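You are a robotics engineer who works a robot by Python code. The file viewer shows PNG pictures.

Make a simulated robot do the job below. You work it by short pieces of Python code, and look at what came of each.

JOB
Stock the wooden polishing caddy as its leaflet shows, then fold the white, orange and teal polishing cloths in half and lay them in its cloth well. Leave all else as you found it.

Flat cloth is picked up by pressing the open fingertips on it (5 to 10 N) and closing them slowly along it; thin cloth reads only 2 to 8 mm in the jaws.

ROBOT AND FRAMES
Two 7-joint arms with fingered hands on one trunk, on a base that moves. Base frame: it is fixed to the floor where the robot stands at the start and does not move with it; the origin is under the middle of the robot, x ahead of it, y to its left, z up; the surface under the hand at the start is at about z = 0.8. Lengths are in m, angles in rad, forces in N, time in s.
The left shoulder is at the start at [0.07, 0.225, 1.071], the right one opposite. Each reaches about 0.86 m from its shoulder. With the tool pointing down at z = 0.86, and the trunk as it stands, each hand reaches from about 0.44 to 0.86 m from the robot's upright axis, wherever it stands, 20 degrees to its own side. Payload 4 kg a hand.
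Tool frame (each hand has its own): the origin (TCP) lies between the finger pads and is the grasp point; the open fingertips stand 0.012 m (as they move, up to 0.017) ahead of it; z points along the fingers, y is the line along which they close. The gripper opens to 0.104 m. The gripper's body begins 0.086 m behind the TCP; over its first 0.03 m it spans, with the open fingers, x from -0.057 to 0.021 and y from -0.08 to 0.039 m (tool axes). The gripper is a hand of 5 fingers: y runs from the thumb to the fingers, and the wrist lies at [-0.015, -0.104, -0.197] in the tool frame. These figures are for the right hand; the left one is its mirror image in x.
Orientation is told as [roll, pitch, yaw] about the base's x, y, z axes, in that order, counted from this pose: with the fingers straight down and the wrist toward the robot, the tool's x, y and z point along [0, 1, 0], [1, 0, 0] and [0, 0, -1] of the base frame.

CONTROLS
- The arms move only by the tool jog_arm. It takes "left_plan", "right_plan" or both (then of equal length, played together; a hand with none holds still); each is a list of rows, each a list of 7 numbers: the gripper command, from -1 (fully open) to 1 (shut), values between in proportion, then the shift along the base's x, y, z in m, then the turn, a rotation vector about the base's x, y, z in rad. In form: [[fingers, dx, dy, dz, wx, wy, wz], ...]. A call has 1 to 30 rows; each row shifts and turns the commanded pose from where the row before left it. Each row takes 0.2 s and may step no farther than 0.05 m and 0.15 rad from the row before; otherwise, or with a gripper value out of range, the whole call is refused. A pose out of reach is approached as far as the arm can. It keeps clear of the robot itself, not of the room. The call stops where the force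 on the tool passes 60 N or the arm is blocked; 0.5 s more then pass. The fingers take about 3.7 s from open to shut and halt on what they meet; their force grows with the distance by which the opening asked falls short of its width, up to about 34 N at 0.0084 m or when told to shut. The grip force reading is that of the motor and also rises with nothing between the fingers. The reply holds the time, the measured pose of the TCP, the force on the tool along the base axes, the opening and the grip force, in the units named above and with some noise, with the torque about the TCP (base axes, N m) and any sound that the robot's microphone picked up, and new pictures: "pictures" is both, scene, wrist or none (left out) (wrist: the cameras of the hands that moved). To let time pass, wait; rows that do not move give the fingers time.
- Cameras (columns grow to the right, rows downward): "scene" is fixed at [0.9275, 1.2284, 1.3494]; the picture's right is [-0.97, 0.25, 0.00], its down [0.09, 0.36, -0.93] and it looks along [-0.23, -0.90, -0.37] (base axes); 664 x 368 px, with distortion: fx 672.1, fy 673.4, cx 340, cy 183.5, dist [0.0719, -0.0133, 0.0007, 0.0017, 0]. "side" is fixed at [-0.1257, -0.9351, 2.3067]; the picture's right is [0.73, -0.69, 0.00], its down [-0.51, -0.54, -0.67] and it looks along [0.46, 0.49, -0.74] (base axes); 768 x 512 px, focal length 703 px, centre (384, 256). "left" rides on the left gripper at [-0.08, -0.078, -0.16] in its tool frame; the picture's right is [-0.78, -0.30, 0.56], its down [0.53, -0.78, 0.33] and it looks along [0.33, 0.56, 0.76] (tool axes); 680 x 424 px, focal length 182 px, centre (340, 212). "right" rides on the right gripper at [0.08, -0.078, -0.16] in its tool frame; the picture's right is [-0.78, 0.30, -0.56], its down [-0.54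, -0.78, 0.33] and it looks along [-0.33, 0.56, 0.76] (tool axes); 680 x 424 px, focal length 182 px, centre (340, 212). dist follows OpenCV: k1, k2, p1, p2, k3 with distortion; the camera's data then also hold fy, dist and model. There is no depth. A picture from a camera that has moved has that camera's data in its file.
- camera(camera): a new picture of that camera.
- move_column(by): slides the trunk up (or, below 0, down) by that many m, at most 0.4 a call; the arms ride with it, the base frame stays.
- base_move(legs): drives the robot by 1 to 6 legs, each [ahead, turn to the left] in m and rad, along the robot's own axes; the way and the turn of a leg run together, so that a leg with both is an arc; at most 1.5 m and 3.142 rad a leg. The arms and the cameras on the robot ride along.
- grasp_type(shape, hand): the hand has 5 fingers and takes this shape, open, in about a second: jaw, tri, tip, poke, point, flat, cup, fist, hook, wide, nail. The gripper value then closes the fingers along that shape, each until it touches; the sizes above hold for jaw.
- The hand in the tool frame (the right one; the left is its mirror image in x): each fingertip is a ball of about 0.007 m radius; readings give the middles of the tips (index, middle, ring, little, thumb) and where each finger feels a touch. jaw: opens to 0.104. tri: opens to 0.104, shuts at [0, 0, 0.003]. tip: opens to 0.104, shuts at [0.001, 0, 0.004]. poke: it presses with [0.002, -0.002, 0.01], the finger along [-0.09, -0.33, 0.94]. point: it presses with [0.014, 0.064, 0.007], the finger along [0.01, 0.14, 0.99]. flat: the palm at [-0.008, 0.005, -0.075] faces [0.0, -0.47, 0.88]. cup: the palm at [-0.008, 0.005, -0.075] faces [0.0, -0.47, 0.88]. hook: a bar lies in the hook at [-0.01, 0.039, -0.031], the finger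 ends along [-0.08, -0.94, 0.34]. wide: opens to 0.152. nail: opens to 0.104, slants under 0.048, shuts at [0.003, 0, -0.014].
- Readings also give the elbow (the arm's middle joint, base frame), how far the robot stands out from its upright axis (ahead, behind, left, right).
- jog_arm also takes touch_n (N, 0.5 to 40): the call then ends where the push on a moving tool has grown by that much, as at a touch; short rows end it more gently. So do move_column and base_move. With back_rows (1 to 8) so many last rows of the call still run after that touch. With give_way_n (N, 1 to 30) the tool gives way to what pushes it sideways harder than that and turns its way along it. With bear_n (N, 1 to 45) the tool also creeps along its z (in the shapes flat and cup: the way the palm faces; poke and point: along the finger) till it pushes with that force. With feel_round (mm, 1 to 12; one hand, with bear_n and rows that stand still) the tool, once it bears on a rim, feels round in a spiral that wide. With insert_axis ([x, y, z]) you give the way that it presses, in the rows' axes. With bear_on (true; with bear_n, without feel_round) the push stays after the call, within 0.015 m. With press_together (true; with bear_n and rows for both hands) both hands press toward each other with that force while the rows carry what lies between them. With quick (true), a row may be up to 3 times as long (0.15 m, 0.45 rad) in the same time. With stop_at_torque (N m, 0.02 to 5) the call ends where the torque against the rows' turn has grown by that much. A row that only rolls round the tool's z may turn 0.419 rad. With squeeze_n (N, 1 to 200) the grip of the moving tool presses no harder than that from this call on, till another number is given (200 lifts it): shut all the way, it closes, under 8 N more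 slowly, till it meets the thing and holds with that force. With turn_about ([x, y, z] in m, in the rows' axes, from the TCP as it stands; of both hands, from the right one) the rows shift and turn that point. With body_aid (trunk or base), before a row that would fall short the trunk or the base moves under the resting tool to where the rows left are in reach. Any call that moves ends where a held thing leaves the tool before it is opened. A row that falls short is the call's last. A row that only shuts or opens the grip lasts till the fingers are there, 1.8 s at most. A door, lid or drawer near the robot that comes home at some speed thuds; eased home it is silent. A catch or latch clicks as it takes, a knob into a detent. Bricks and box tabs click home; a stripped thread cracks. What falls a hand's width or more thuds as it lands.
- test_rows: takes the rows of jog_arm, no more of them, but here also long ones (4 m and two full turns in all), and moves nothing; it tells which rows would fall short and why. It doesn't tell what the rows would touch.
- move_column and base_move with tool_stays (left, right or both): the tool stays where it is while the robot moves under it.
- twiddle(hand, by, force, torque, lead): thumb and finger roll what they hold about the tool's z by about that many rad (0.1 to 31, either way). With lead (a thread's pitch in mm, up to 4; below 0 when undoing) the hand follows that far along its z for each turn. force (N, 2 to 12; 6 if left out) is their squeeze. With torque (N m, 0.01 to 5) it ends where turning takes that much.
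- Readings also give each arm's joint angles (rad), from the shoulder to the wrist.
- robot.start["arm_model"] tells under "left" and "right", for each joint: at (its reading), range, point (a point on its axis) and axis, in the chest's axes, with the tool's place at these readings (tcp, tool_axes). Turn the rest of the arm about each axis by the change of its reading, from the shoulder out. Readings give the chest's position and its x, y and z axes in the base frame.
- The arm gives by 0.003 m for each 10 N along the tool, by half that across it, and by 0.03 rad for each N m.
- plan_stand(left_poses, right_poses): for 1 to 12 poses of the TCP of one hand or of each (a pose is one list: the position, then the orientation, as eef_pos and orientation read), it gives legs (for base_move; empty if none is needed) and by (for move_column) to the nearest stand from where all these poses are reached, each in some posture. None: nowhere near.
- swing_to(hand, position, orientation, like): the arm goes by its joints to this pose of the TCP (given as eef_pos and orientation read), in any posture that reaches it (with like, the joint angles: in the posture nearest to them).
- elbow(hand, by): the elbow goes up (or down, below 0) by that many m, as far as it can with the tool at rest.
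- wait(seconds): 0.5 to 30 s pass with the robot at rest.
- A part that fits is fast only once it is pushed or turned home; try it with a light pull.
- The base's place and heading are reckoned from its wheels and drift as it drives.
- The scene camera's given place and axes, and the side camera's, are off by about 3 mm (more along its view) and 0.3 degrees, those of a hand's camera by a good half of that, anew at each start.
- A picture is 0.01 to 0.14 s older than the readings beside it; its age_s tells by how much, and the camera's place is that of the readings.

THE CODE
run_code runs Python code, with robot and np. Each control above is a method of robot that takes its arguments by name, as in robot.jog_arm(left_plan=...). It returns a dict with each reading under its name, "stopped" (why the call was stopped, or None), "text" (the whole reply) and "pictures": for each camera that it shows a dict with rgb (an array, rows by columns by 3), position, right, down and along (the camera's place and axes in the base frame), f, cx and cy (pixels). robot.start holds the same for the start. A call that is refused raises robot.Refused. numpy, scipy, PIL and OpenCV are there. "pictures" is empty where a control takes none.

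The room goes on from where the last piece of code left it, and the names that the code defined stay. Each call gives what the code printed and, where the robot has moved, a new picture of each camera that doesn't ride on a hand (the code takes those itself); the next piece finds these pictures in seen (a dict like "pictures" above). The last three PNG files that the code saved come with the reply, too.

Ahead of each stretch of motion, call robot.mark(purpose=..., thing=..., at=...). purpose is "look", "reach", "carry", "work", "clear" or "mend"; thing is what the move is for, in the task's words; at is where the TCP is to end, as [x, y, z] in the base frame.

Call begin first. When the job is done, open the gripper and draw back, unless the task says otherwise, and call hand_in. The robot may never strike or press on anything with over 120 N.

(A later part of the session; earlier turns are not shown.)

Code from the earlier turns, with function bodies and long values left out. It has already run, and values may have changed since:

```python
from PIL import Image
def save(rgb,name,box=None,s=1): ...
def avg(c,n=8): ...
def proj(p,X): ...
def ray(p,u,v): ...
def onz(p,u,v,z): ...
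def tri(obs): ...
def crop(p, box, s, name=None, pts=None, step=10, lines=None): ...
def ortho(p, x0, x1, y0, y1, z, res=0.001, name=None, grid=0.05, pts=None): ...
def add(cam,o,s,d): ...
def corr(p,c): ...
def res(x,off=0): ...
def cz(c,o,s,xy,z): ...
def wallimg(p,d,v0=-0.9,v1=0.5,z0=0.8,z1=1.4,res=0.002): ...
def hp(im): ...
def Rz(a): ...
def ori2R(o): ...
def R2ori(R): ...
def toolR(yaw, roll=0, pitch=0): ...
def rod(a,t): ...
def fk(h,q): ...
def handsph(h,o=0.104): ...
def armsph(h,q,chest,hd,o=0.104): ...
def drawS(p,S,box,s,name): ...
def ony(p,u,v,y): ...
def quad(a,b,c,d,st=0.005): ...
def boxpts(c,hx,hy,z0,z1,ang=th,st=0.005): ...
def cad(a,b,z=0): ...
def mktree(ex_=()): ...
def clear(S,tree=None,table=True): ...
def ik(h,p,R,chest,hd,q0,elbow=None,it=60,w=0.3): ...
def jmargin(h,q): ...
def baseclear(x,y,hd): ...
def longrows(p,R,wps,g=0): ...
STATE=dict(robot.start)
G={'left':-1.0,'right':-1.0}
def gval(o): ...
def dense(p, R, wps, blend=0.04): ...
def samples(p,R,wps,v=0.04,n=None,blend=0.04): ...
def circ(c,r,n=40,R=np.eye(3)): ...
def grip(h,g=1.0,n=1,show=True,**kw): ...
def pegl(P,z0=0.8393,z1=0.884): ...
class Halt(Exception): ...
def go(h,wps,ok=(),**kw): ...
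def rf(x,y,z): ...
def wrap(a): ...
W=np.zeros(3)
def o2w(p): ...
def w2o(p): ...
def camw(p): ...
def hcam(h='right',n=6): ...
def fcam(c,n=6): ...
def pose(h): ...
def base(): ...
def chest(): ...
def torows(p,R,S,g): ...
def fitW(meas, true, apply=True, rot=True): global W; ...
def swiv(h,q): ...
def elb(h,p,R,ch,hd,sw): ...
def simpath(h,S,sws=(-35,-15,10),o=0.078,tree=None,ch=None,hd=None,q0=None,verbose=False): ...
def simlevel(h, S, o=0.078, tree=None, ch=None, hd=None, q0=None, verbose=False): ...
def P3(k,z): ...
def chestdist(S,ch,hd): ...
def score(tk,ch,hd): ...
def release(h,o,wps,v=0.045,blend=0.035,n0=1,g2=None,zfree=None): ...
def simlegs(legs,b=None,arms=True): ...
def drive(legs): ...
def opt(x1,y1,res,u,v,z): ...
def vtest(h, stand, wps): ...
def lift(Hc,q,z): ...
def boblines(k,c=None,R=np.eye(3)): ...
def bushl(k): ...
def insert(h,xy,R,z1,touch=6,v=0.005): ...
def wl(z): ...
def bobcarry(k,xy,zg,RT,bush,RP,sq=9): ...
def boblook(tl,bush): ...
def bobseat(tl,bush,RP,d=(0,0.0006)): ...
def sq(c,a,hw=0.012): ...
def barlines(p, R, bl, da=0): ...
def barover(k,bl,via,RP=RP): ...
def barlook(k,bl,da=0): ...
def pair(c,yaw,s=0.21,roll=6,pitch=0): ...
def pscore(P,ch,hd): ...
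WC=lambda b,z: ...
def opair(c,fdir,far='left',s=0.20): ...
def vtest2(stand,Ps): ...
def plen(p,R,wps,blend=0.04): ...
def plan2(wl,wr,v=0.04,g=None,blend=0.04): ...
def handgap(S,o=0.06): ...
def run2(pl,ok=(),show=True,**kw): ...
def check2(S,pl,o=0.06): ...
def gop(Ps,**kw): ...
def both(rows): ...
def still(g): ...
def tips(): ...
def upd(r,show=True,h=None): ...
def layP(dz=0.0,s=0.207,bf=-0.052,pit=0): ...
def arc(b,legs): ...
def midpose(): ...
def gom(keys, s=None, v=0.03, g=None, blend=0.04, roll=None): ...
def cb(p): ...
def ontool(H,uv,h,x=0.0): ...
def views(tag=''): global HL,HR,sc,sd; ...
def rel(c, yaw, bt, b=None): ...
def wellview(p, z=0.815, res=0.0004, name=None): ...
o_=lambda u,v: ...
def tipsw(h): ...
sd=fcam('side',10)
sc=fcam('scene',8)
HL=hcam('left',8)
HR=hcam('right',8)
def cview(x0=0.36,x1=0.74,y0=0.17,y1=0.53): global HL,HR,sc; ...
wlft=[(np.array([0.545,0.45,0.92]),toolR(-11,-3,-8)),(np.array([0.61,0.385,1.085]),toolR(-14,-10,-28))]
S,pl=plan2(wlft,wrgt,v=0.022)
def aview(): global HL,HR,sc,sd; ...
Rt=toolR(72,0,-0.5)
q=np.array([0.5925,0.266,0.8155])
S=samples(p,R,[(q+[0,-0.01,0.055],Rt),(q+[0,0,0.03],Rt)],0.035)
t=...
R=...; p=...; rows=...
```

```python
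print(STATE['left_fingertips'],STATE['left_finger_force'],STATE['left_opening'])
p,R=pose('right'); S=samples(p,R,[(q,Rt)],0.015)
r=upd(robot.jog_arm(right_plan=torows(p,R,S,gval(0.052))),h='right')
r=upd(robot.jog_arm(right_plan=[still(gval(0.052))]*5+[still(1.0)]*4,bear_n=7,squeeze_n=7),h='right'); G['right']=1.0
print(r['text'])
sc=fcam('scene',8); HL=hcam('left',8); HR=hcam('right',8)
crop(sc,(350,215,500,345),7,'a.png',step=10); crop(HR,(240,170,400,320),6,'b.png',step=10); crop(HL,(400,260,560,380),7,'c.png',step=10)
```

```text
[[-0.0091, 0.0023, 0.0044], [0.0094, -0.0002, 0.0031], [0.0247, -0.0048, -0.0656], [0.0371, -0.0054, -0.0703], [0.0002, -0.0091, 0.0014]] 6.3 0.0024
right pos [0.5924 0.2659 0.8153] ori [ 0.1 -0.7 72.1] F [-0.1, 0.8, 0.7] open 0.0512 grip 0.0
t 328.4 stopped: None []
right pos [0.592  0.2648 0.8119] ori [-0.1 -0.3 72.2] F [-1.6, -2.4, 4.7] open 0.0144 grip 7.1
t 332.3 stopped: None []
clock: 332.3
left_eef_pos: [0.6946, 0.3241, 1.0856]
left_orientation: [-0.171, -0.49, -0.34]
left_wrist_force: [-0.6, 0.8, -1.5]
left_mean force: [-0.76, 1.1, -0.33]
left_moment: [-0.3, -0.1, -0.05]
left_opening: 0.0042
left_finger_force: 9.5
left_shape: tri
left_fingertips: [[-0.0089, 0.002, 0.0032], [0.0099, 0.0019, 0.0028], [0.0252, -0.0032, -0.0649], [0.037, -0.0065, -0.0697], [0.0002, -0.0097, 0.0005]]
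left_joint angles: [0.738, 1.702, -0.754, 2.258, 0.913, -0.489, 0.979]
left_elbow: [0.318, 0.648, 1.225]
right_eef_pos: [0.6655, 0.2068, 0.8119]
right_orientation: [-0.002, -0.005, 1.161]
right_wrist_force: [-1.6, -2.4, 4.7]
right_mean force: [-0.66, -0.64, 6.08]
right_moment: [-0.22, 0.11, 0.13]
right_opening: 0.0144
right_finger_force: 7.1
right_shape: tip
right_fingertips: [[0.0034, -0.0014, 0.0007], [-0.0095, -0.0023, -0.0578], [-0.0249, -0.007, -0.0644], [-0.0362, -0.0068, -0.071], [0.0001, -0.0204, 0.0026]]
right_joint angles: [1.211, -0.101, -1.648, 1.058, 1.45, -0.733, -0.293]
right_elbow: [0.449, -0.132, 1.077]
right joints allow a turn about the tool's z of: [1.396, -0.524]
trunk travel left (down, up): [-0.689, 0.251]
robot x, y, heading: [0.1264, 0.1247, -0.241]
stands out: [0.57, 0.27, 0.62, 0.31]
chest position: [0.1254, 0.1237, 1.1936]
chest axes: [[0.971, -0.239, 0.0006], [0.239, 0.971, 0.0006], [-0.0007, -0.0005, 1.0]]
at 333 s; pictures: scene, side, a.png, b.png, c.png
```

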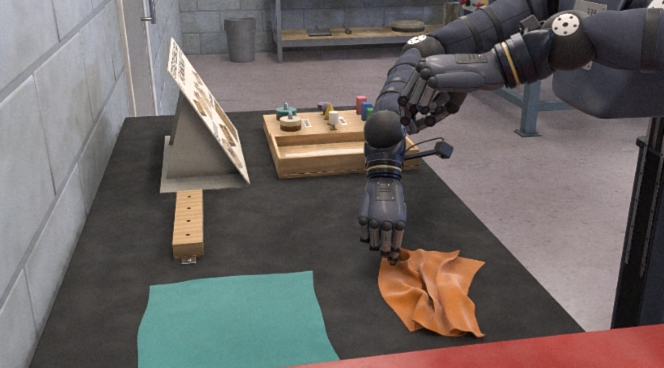

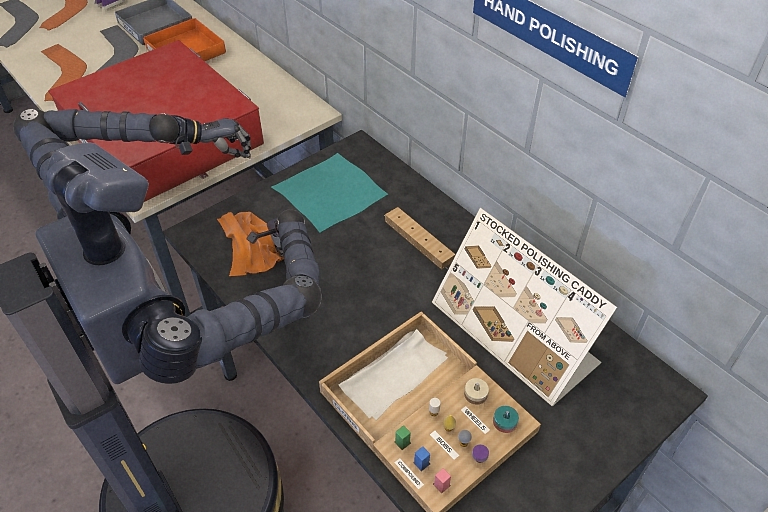

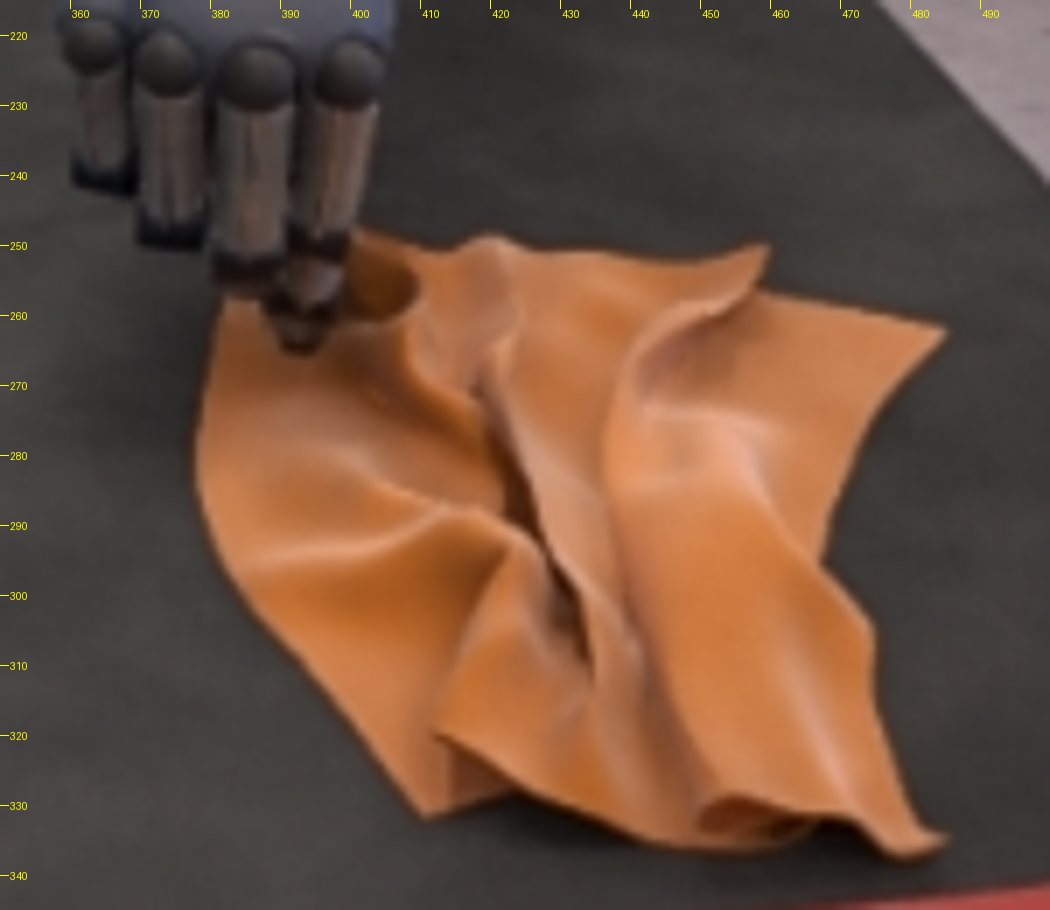

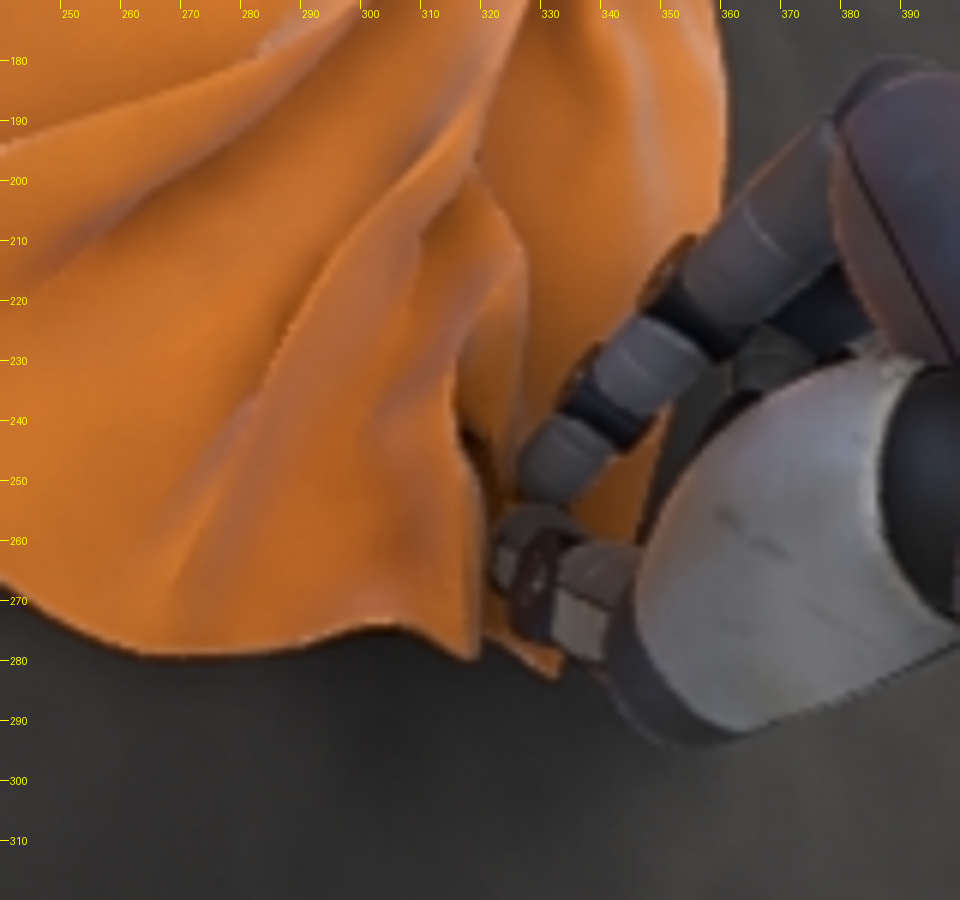

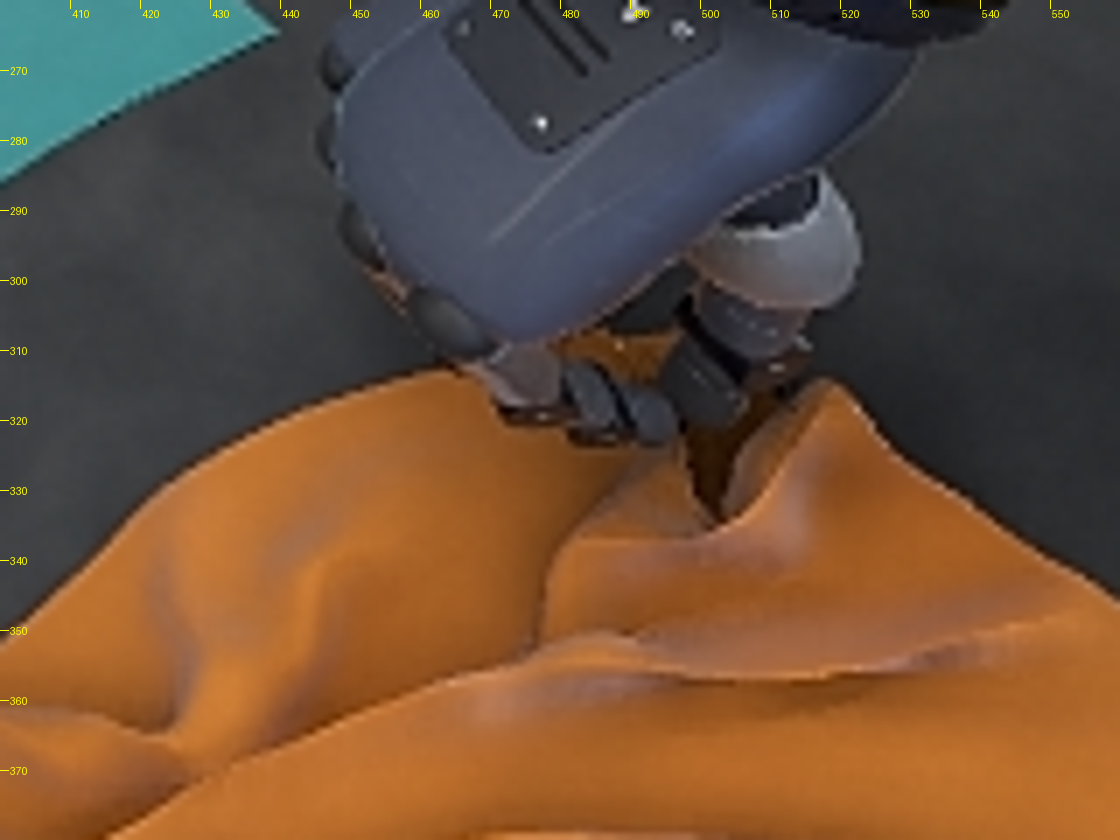

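```python
r=upd(robot.jog_arm(right_plan=[[1.0,0,0,0.0015,0,0,0],[1.0,0,0,0.001,0,0,0]]+[still(1.0)]*4,squeeze_n=9),h='right')
print(STATE['right_fingertips'][0],STATE['right_fingertips'][4],STATE.get('right_mean force'),STATE.get('right_touch'))
sc=fcam('scene',8); HL=hcam('left',8); HR=hcam('right',8)
crop(HR,(280,200,380,300),9,'b.png',step=10); crop(HL,(450,280,540,360),11,'c.png',step=10)
```

```text
right pos [0.5921 0.2659 0.8122] ori [-0.1 -0.3 72.2] F [-2.1, 0.0, 2.2] open 0.0 grip 8.9
t 334.5 stopped: None []
[0.0031, -0.0038, 0.0024] [-0.0004, -0.0132, 0.0018] [-1.54, -0.41, 2.54] None
at 334 s; pictures: scene, side, b.png, c.png
```

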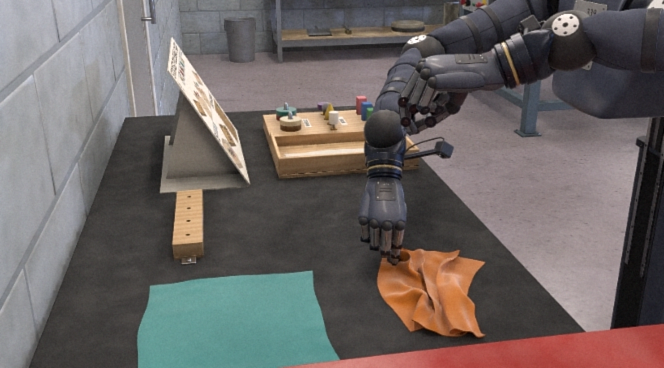

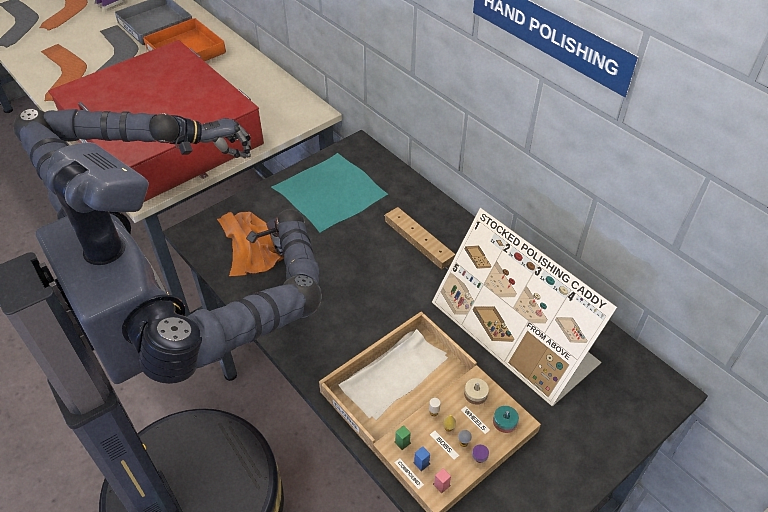

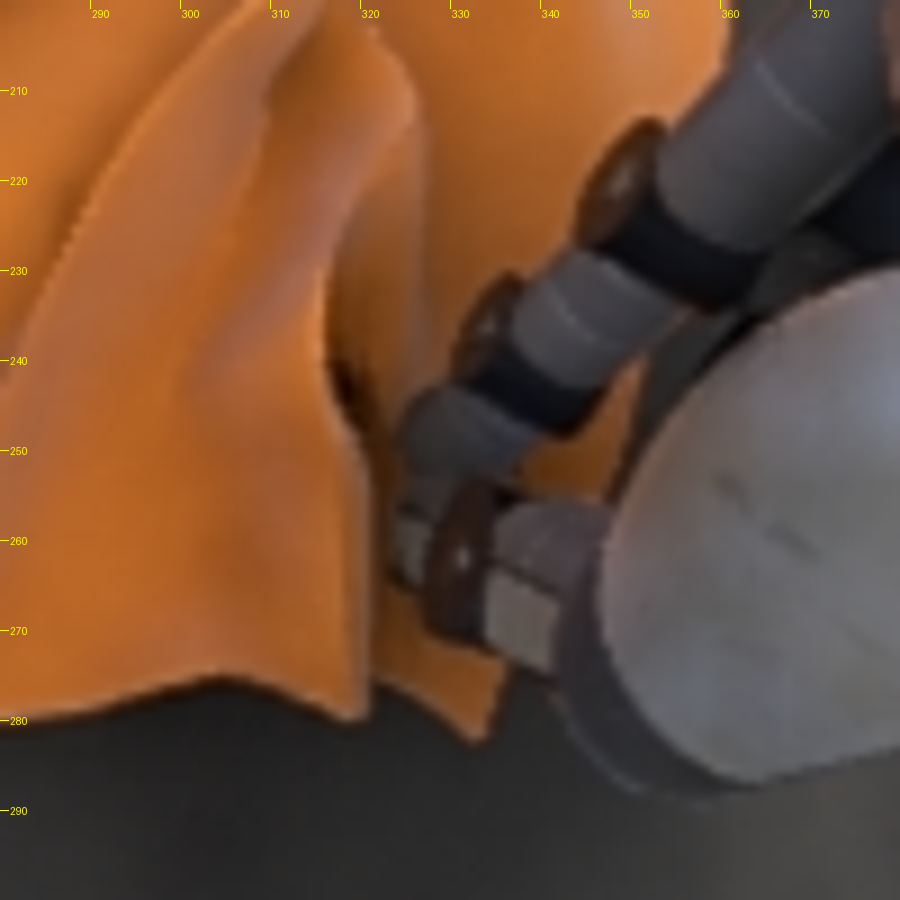

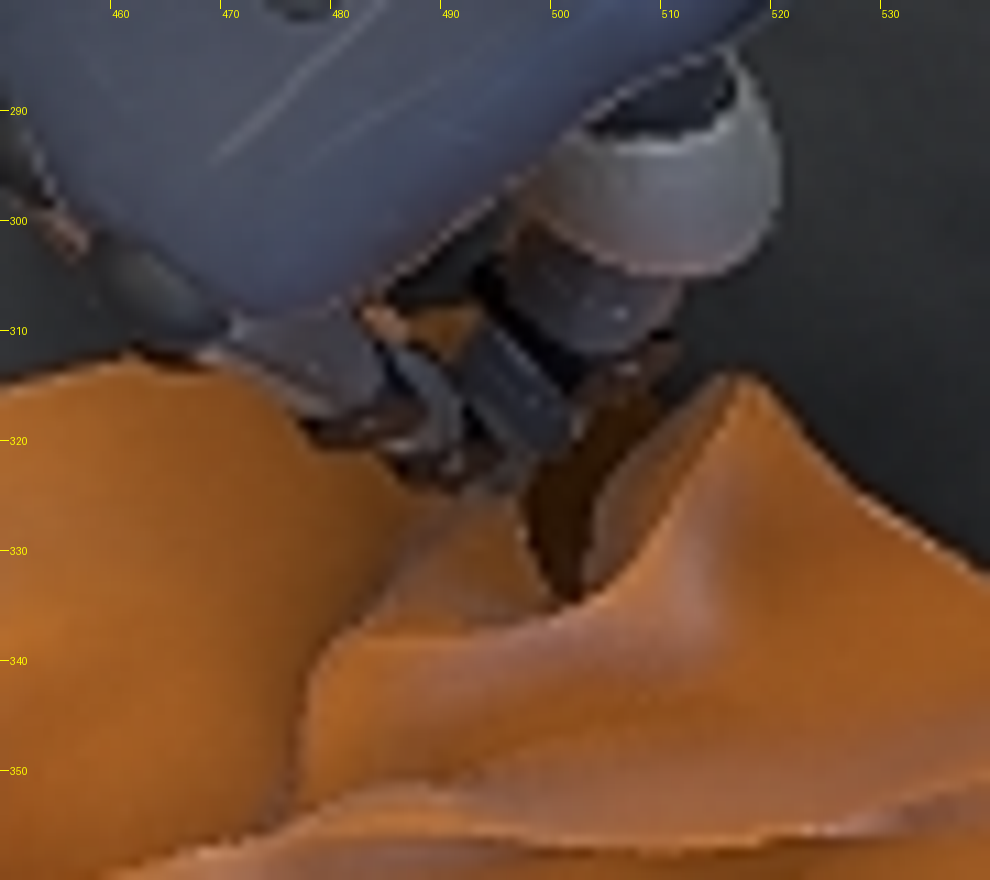

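```python
r=upd(robot.jog_arm(right_plan=[[1.0,0,0,d,0,0,0] for d in(0.004,0.006,0.008,0.008,0.006)]),h='right')
print(STATE['right_fingertips'][0],STATE['right_fingertips'][4])
sc=fcam('scene',8); HL=hcam('left',8); HR=hcam('right',8)
crop(sc,(350,215,500,345),7,'a.png',step=10); crop(HR,(240,170,400,320),6,'b.png',step=10); crop(HL,(400,260,560,380),7,'c.png',step=10)
```

```text
right pos [0.5925 0.2656 0.8352] ori [-0.1 -0.3 72.2] F [0.0, 0.4, -0.6] open 0.0 grip 8.7
t 335.6 stopped: stopped in row 4 (right hand): the held thing left the tool; the commanded pose is now the measured one []
[0.0041, -0.0037, 0.0023] [-0.0007, -0.012, 0.0021]
at 336 s; pictures: scene, side, a.png, b.png, c.png
```

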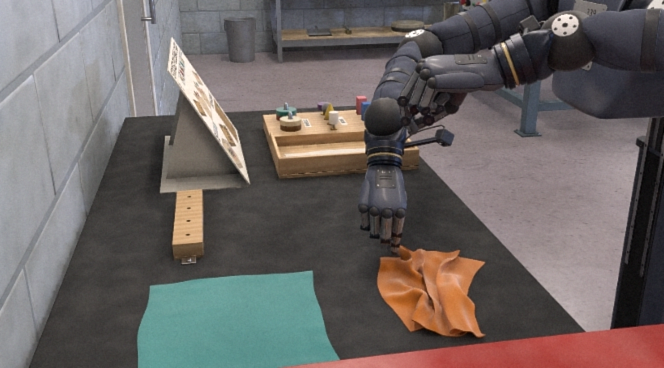

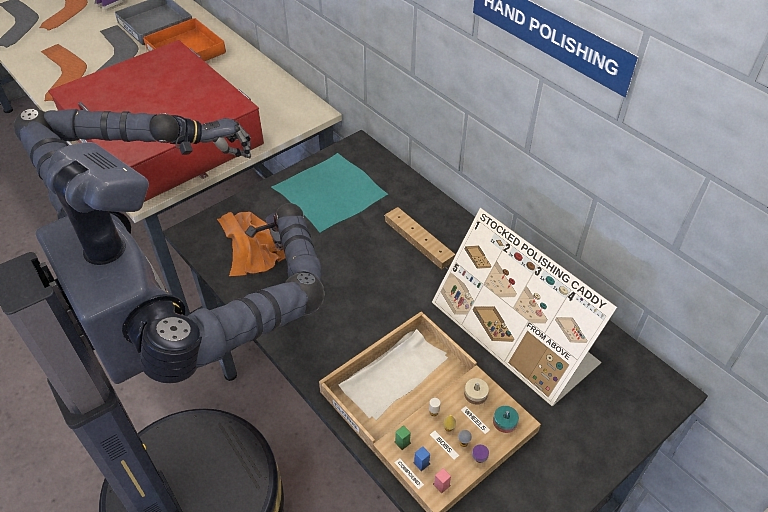

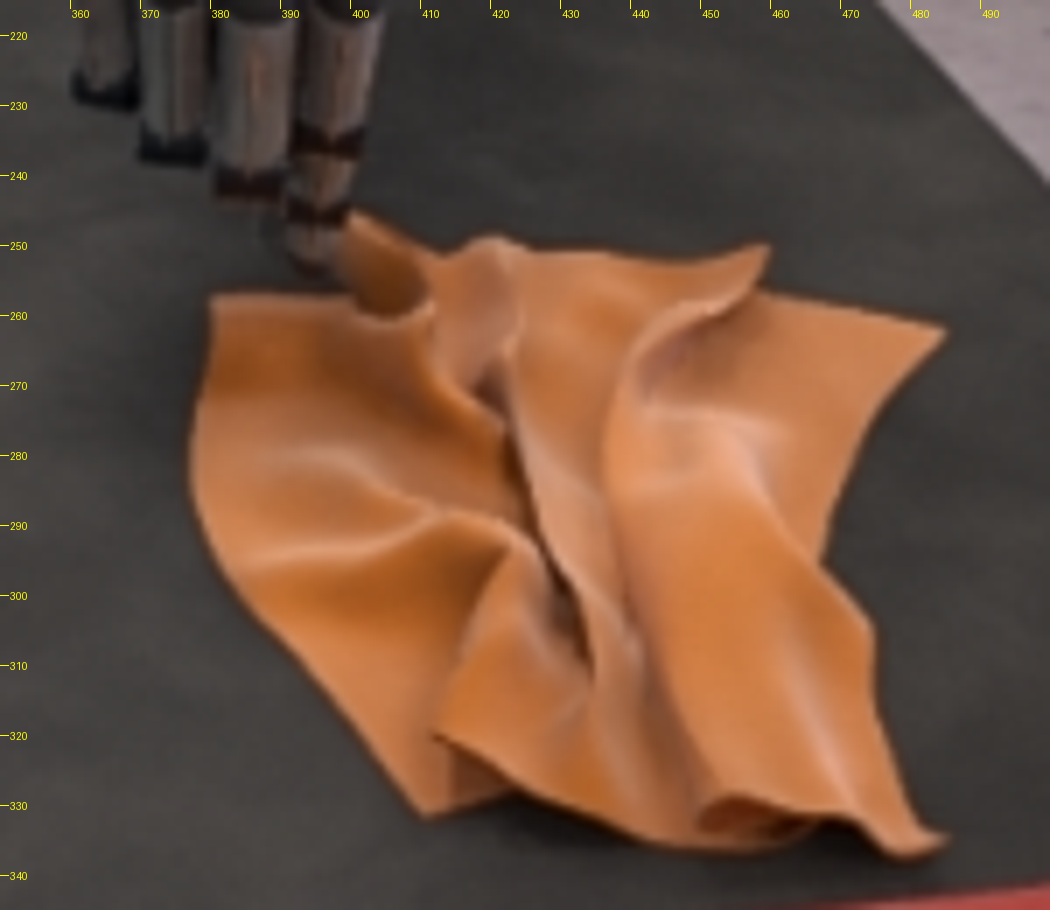

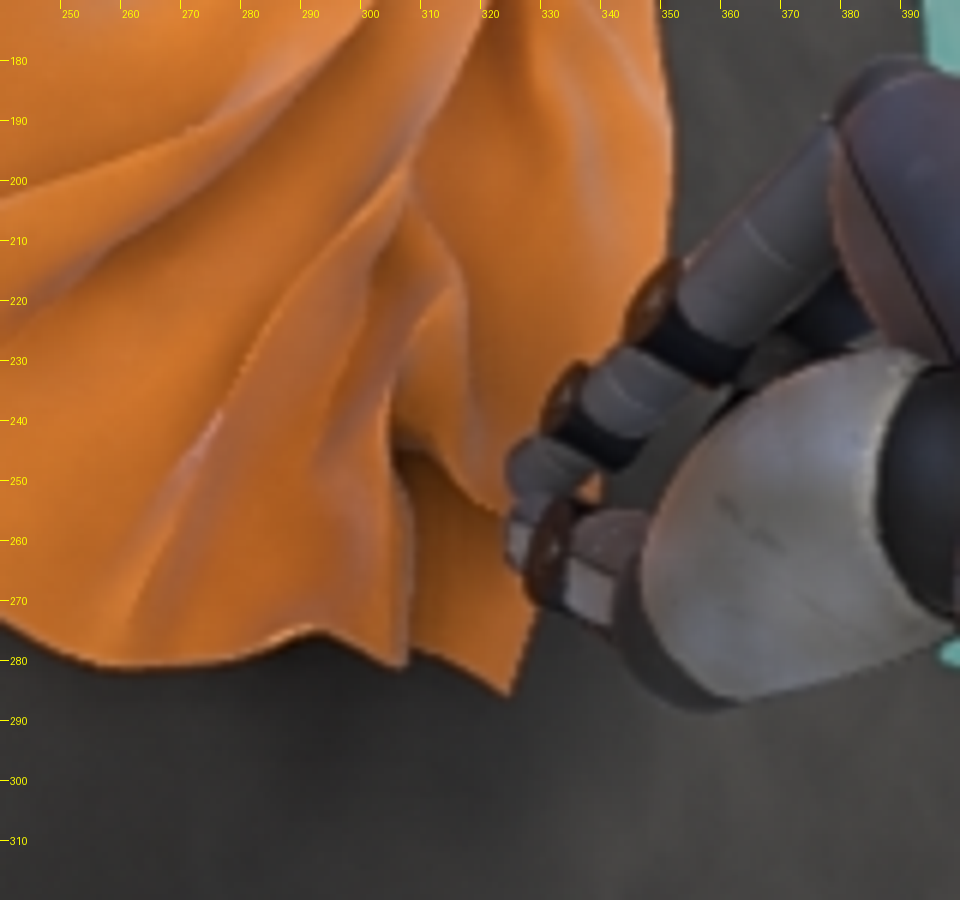

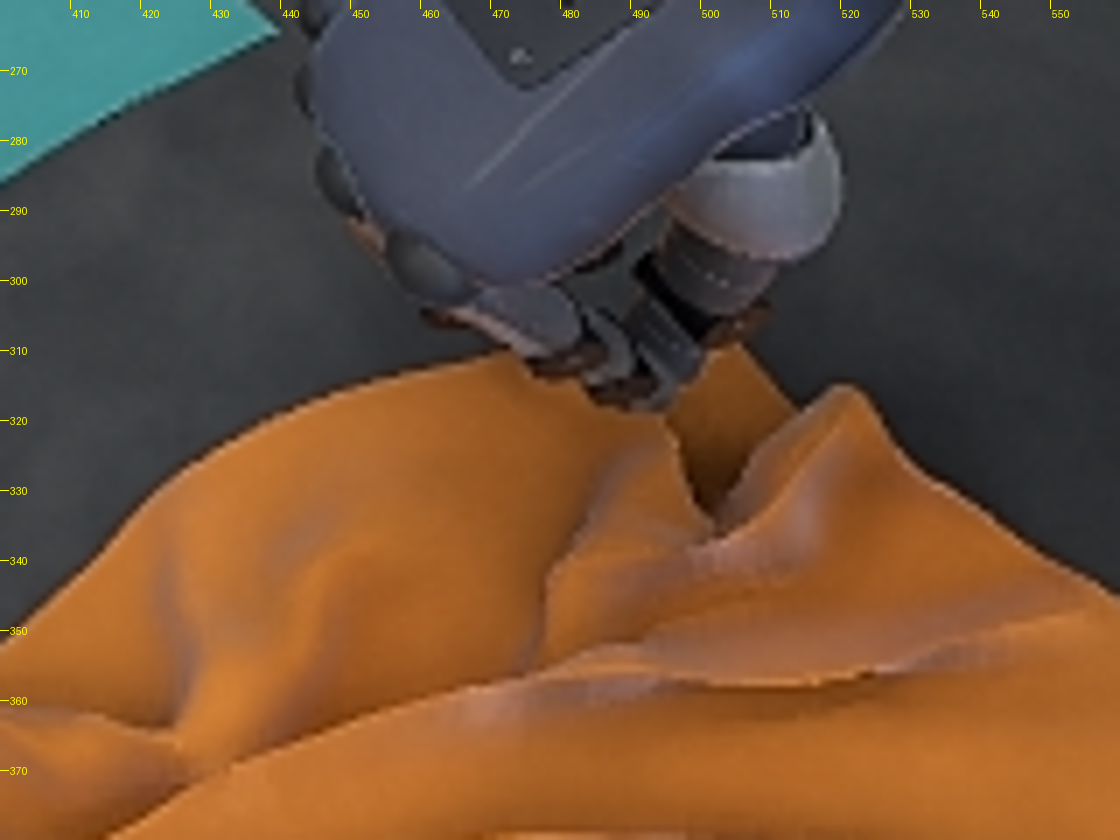

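```python
sd=fcam('side',10)
for nm,obs in {'FR':[(HR,(325,286)),(HL,(505,308))],'FRs':[(HR,(325,286)),(sc,(399.5,245.5))],'NR':[(sc,(485,262.3))],'NL':[(sc,(485.5,335))],'FL':[(sc,(411,332))]}.items():
    print(nm, tri(obs) if len(obs)>1 else onz(obs[0][0],*obs[0][1],0.802))
print(onz(HR,325,286,0.802),onz(HL,505,308,0.802),onz(sd,217.2,219.6,0.802),tri([(sd,(217.2,219.6)),(sc,(485.5,335))]))
Image.fromarray(np.hstack([np.array(ortho(p,0.40,0.68,0.19,0.53,0.803,0.0005)) for p in(HL,HR)])).save('a.png')
crop(HR,(140,80,370,300),4.5,'b.png',step=10)
crop(sd,(205,195,305,285),10,'c.png',step=10)
```

```text
FR (array([0.59901839, 0.22823177, 0.80422143]), [[-1.3, -0.8], [-2.3, -4.6]])
FRs (array([0.58027264, 0.22852446, 0.83063919]), [[-4.9, -3.4], [-8.1, -4.5]])
NR [0.43256188 0.29133927 0.802     ]
NL [0.52801028 0.48927343 0.802     ]
FL [0.62702164 0.45678032 0.802     ]
[0.60206384 0.22770538 0.802     ] [0.59312177 0.2314227  0.802     ] [0.53386395 0.49912207 0.802     ] (array([0.53138524, 0.49518811, 0.80644073]), [[-0.2, 0.0], [-0.1, -0.0]])
at 336 s; pictures: a.png, b.png, c.png
```

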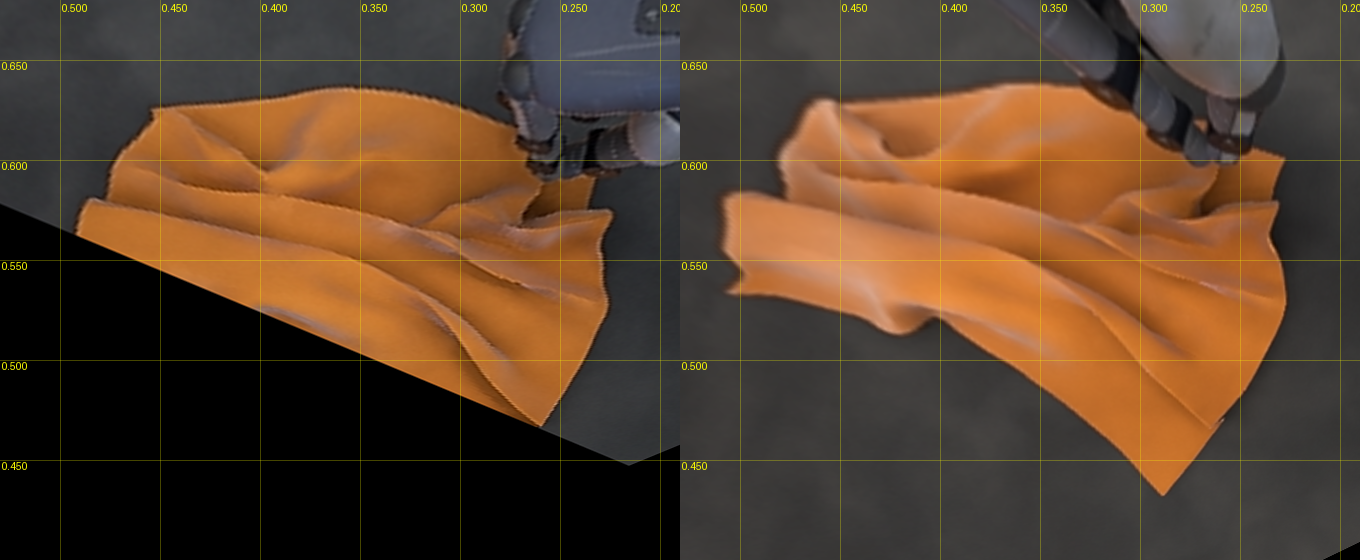

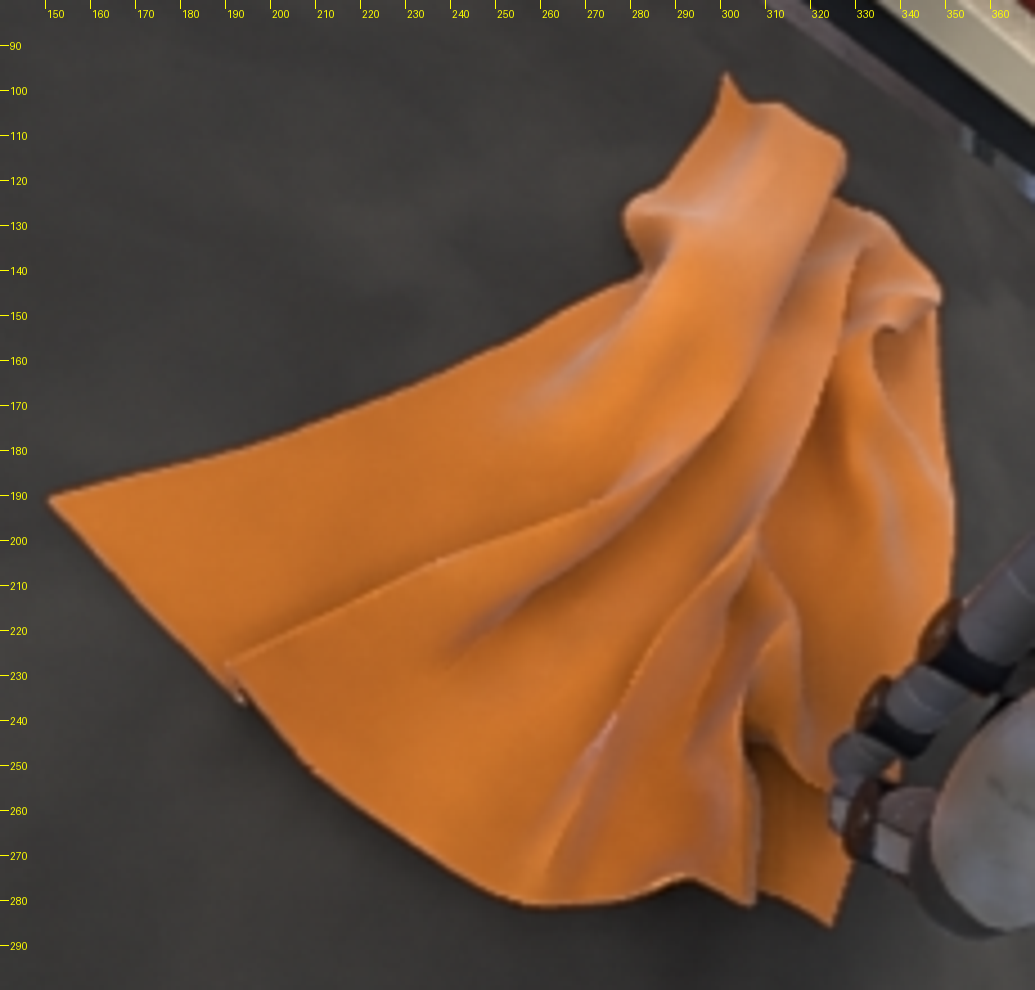

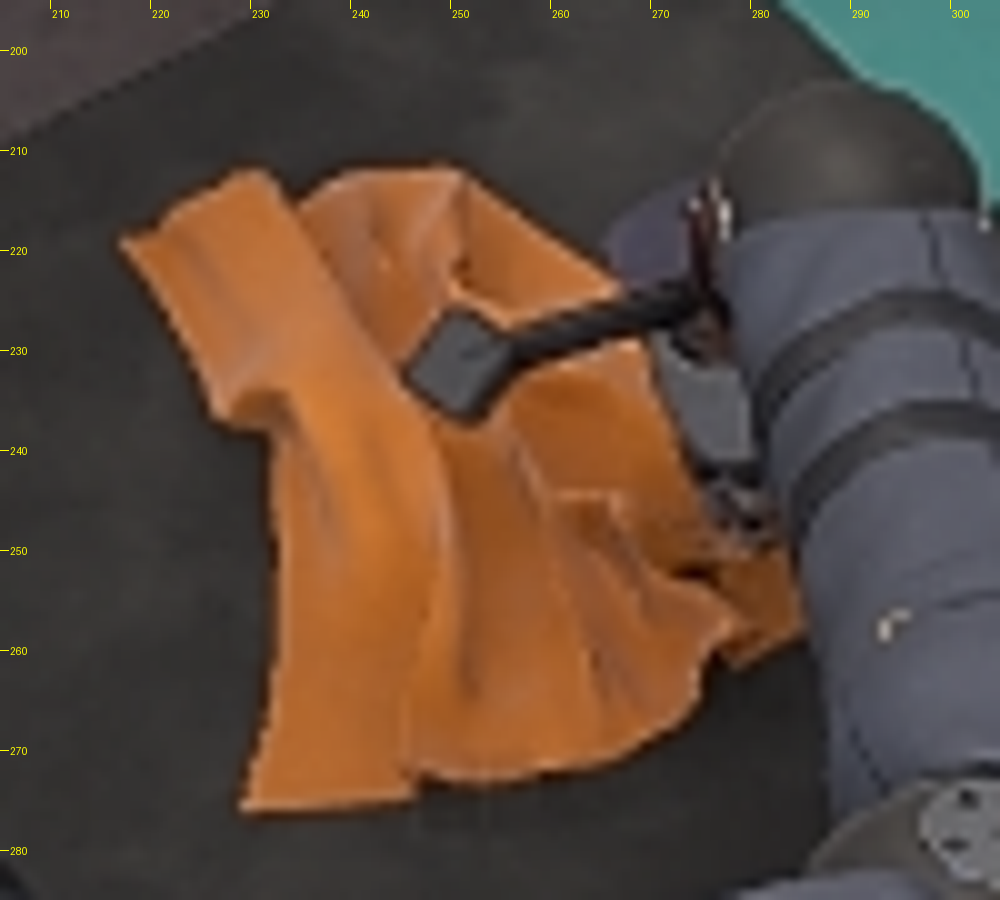

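```python
R_l=toolR(-10,-1,0); R_r=toolR(72,0,0)
qL=np.array([0.543,0.474,0.8175]); qR=np.array([0.5925,0.2475,0.8155])
S,pl=plan2([(qL+[0,0,0.06],R_l),(qL,R_l)],[(qR+[0,0,0.02],R_r),(qR,R_r)],v=0.04,blend=0.012,g=1.0)
dL=np.array([-0.098,0.005,0]); dR=np.array([0.066,-0.027,0])
tp={k:v+[[1.0,*[float(a) for a in Rz(-W[2])@(d-[0,0,0.006])],0,0,0]] for (k,v),d in zip(pl.items(),(dL,dR))}
t=[l for l in robot.test_rows(**tp)['text'].split('\n') if 'fingertips' not in l]; print(t,handgap(S,0.0))
if t==['every row is in reach']:
    robot.mark(purpose='mend',thing='orange polishing cloth',at=[float(a) for a in w2o(qL+dL)])
    r=run2(pl,ok=('held thing',)); tips(); print(o2w(STATE['left_elbow']))
    cview()
```

```text
['every row is in reach'] 0.13526348443673936
left pos [0.5429 0.4732 0.8178] ori [ -1.4  -0.1 -10.2] F [0.0, 1.1, 1.5] open 0.0004 grip 20.1
right pos [0.5924 0.2472 0.8158] ori [-0.1 -0.4 72.2] F [-1.4, 1.5, 0.6] open 0.0 grip 3.0
t 337.9 stopped: None []
left [[-0.0073, -0.0006, 0.0028], [0.0102, -0.0021, 0.001], [0.0014, -0.0065, 0.0]] None None
right [[0.002, -0.0004, 0.0029], [-0.0087, -0.0029, -0.0547], [-0.0008, -0.011, 0.0019]] None None
[0.22890989 0.66597273 1.178     ]
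at 338 s; pictures: scene, side, a.png, b.png, c.png
```

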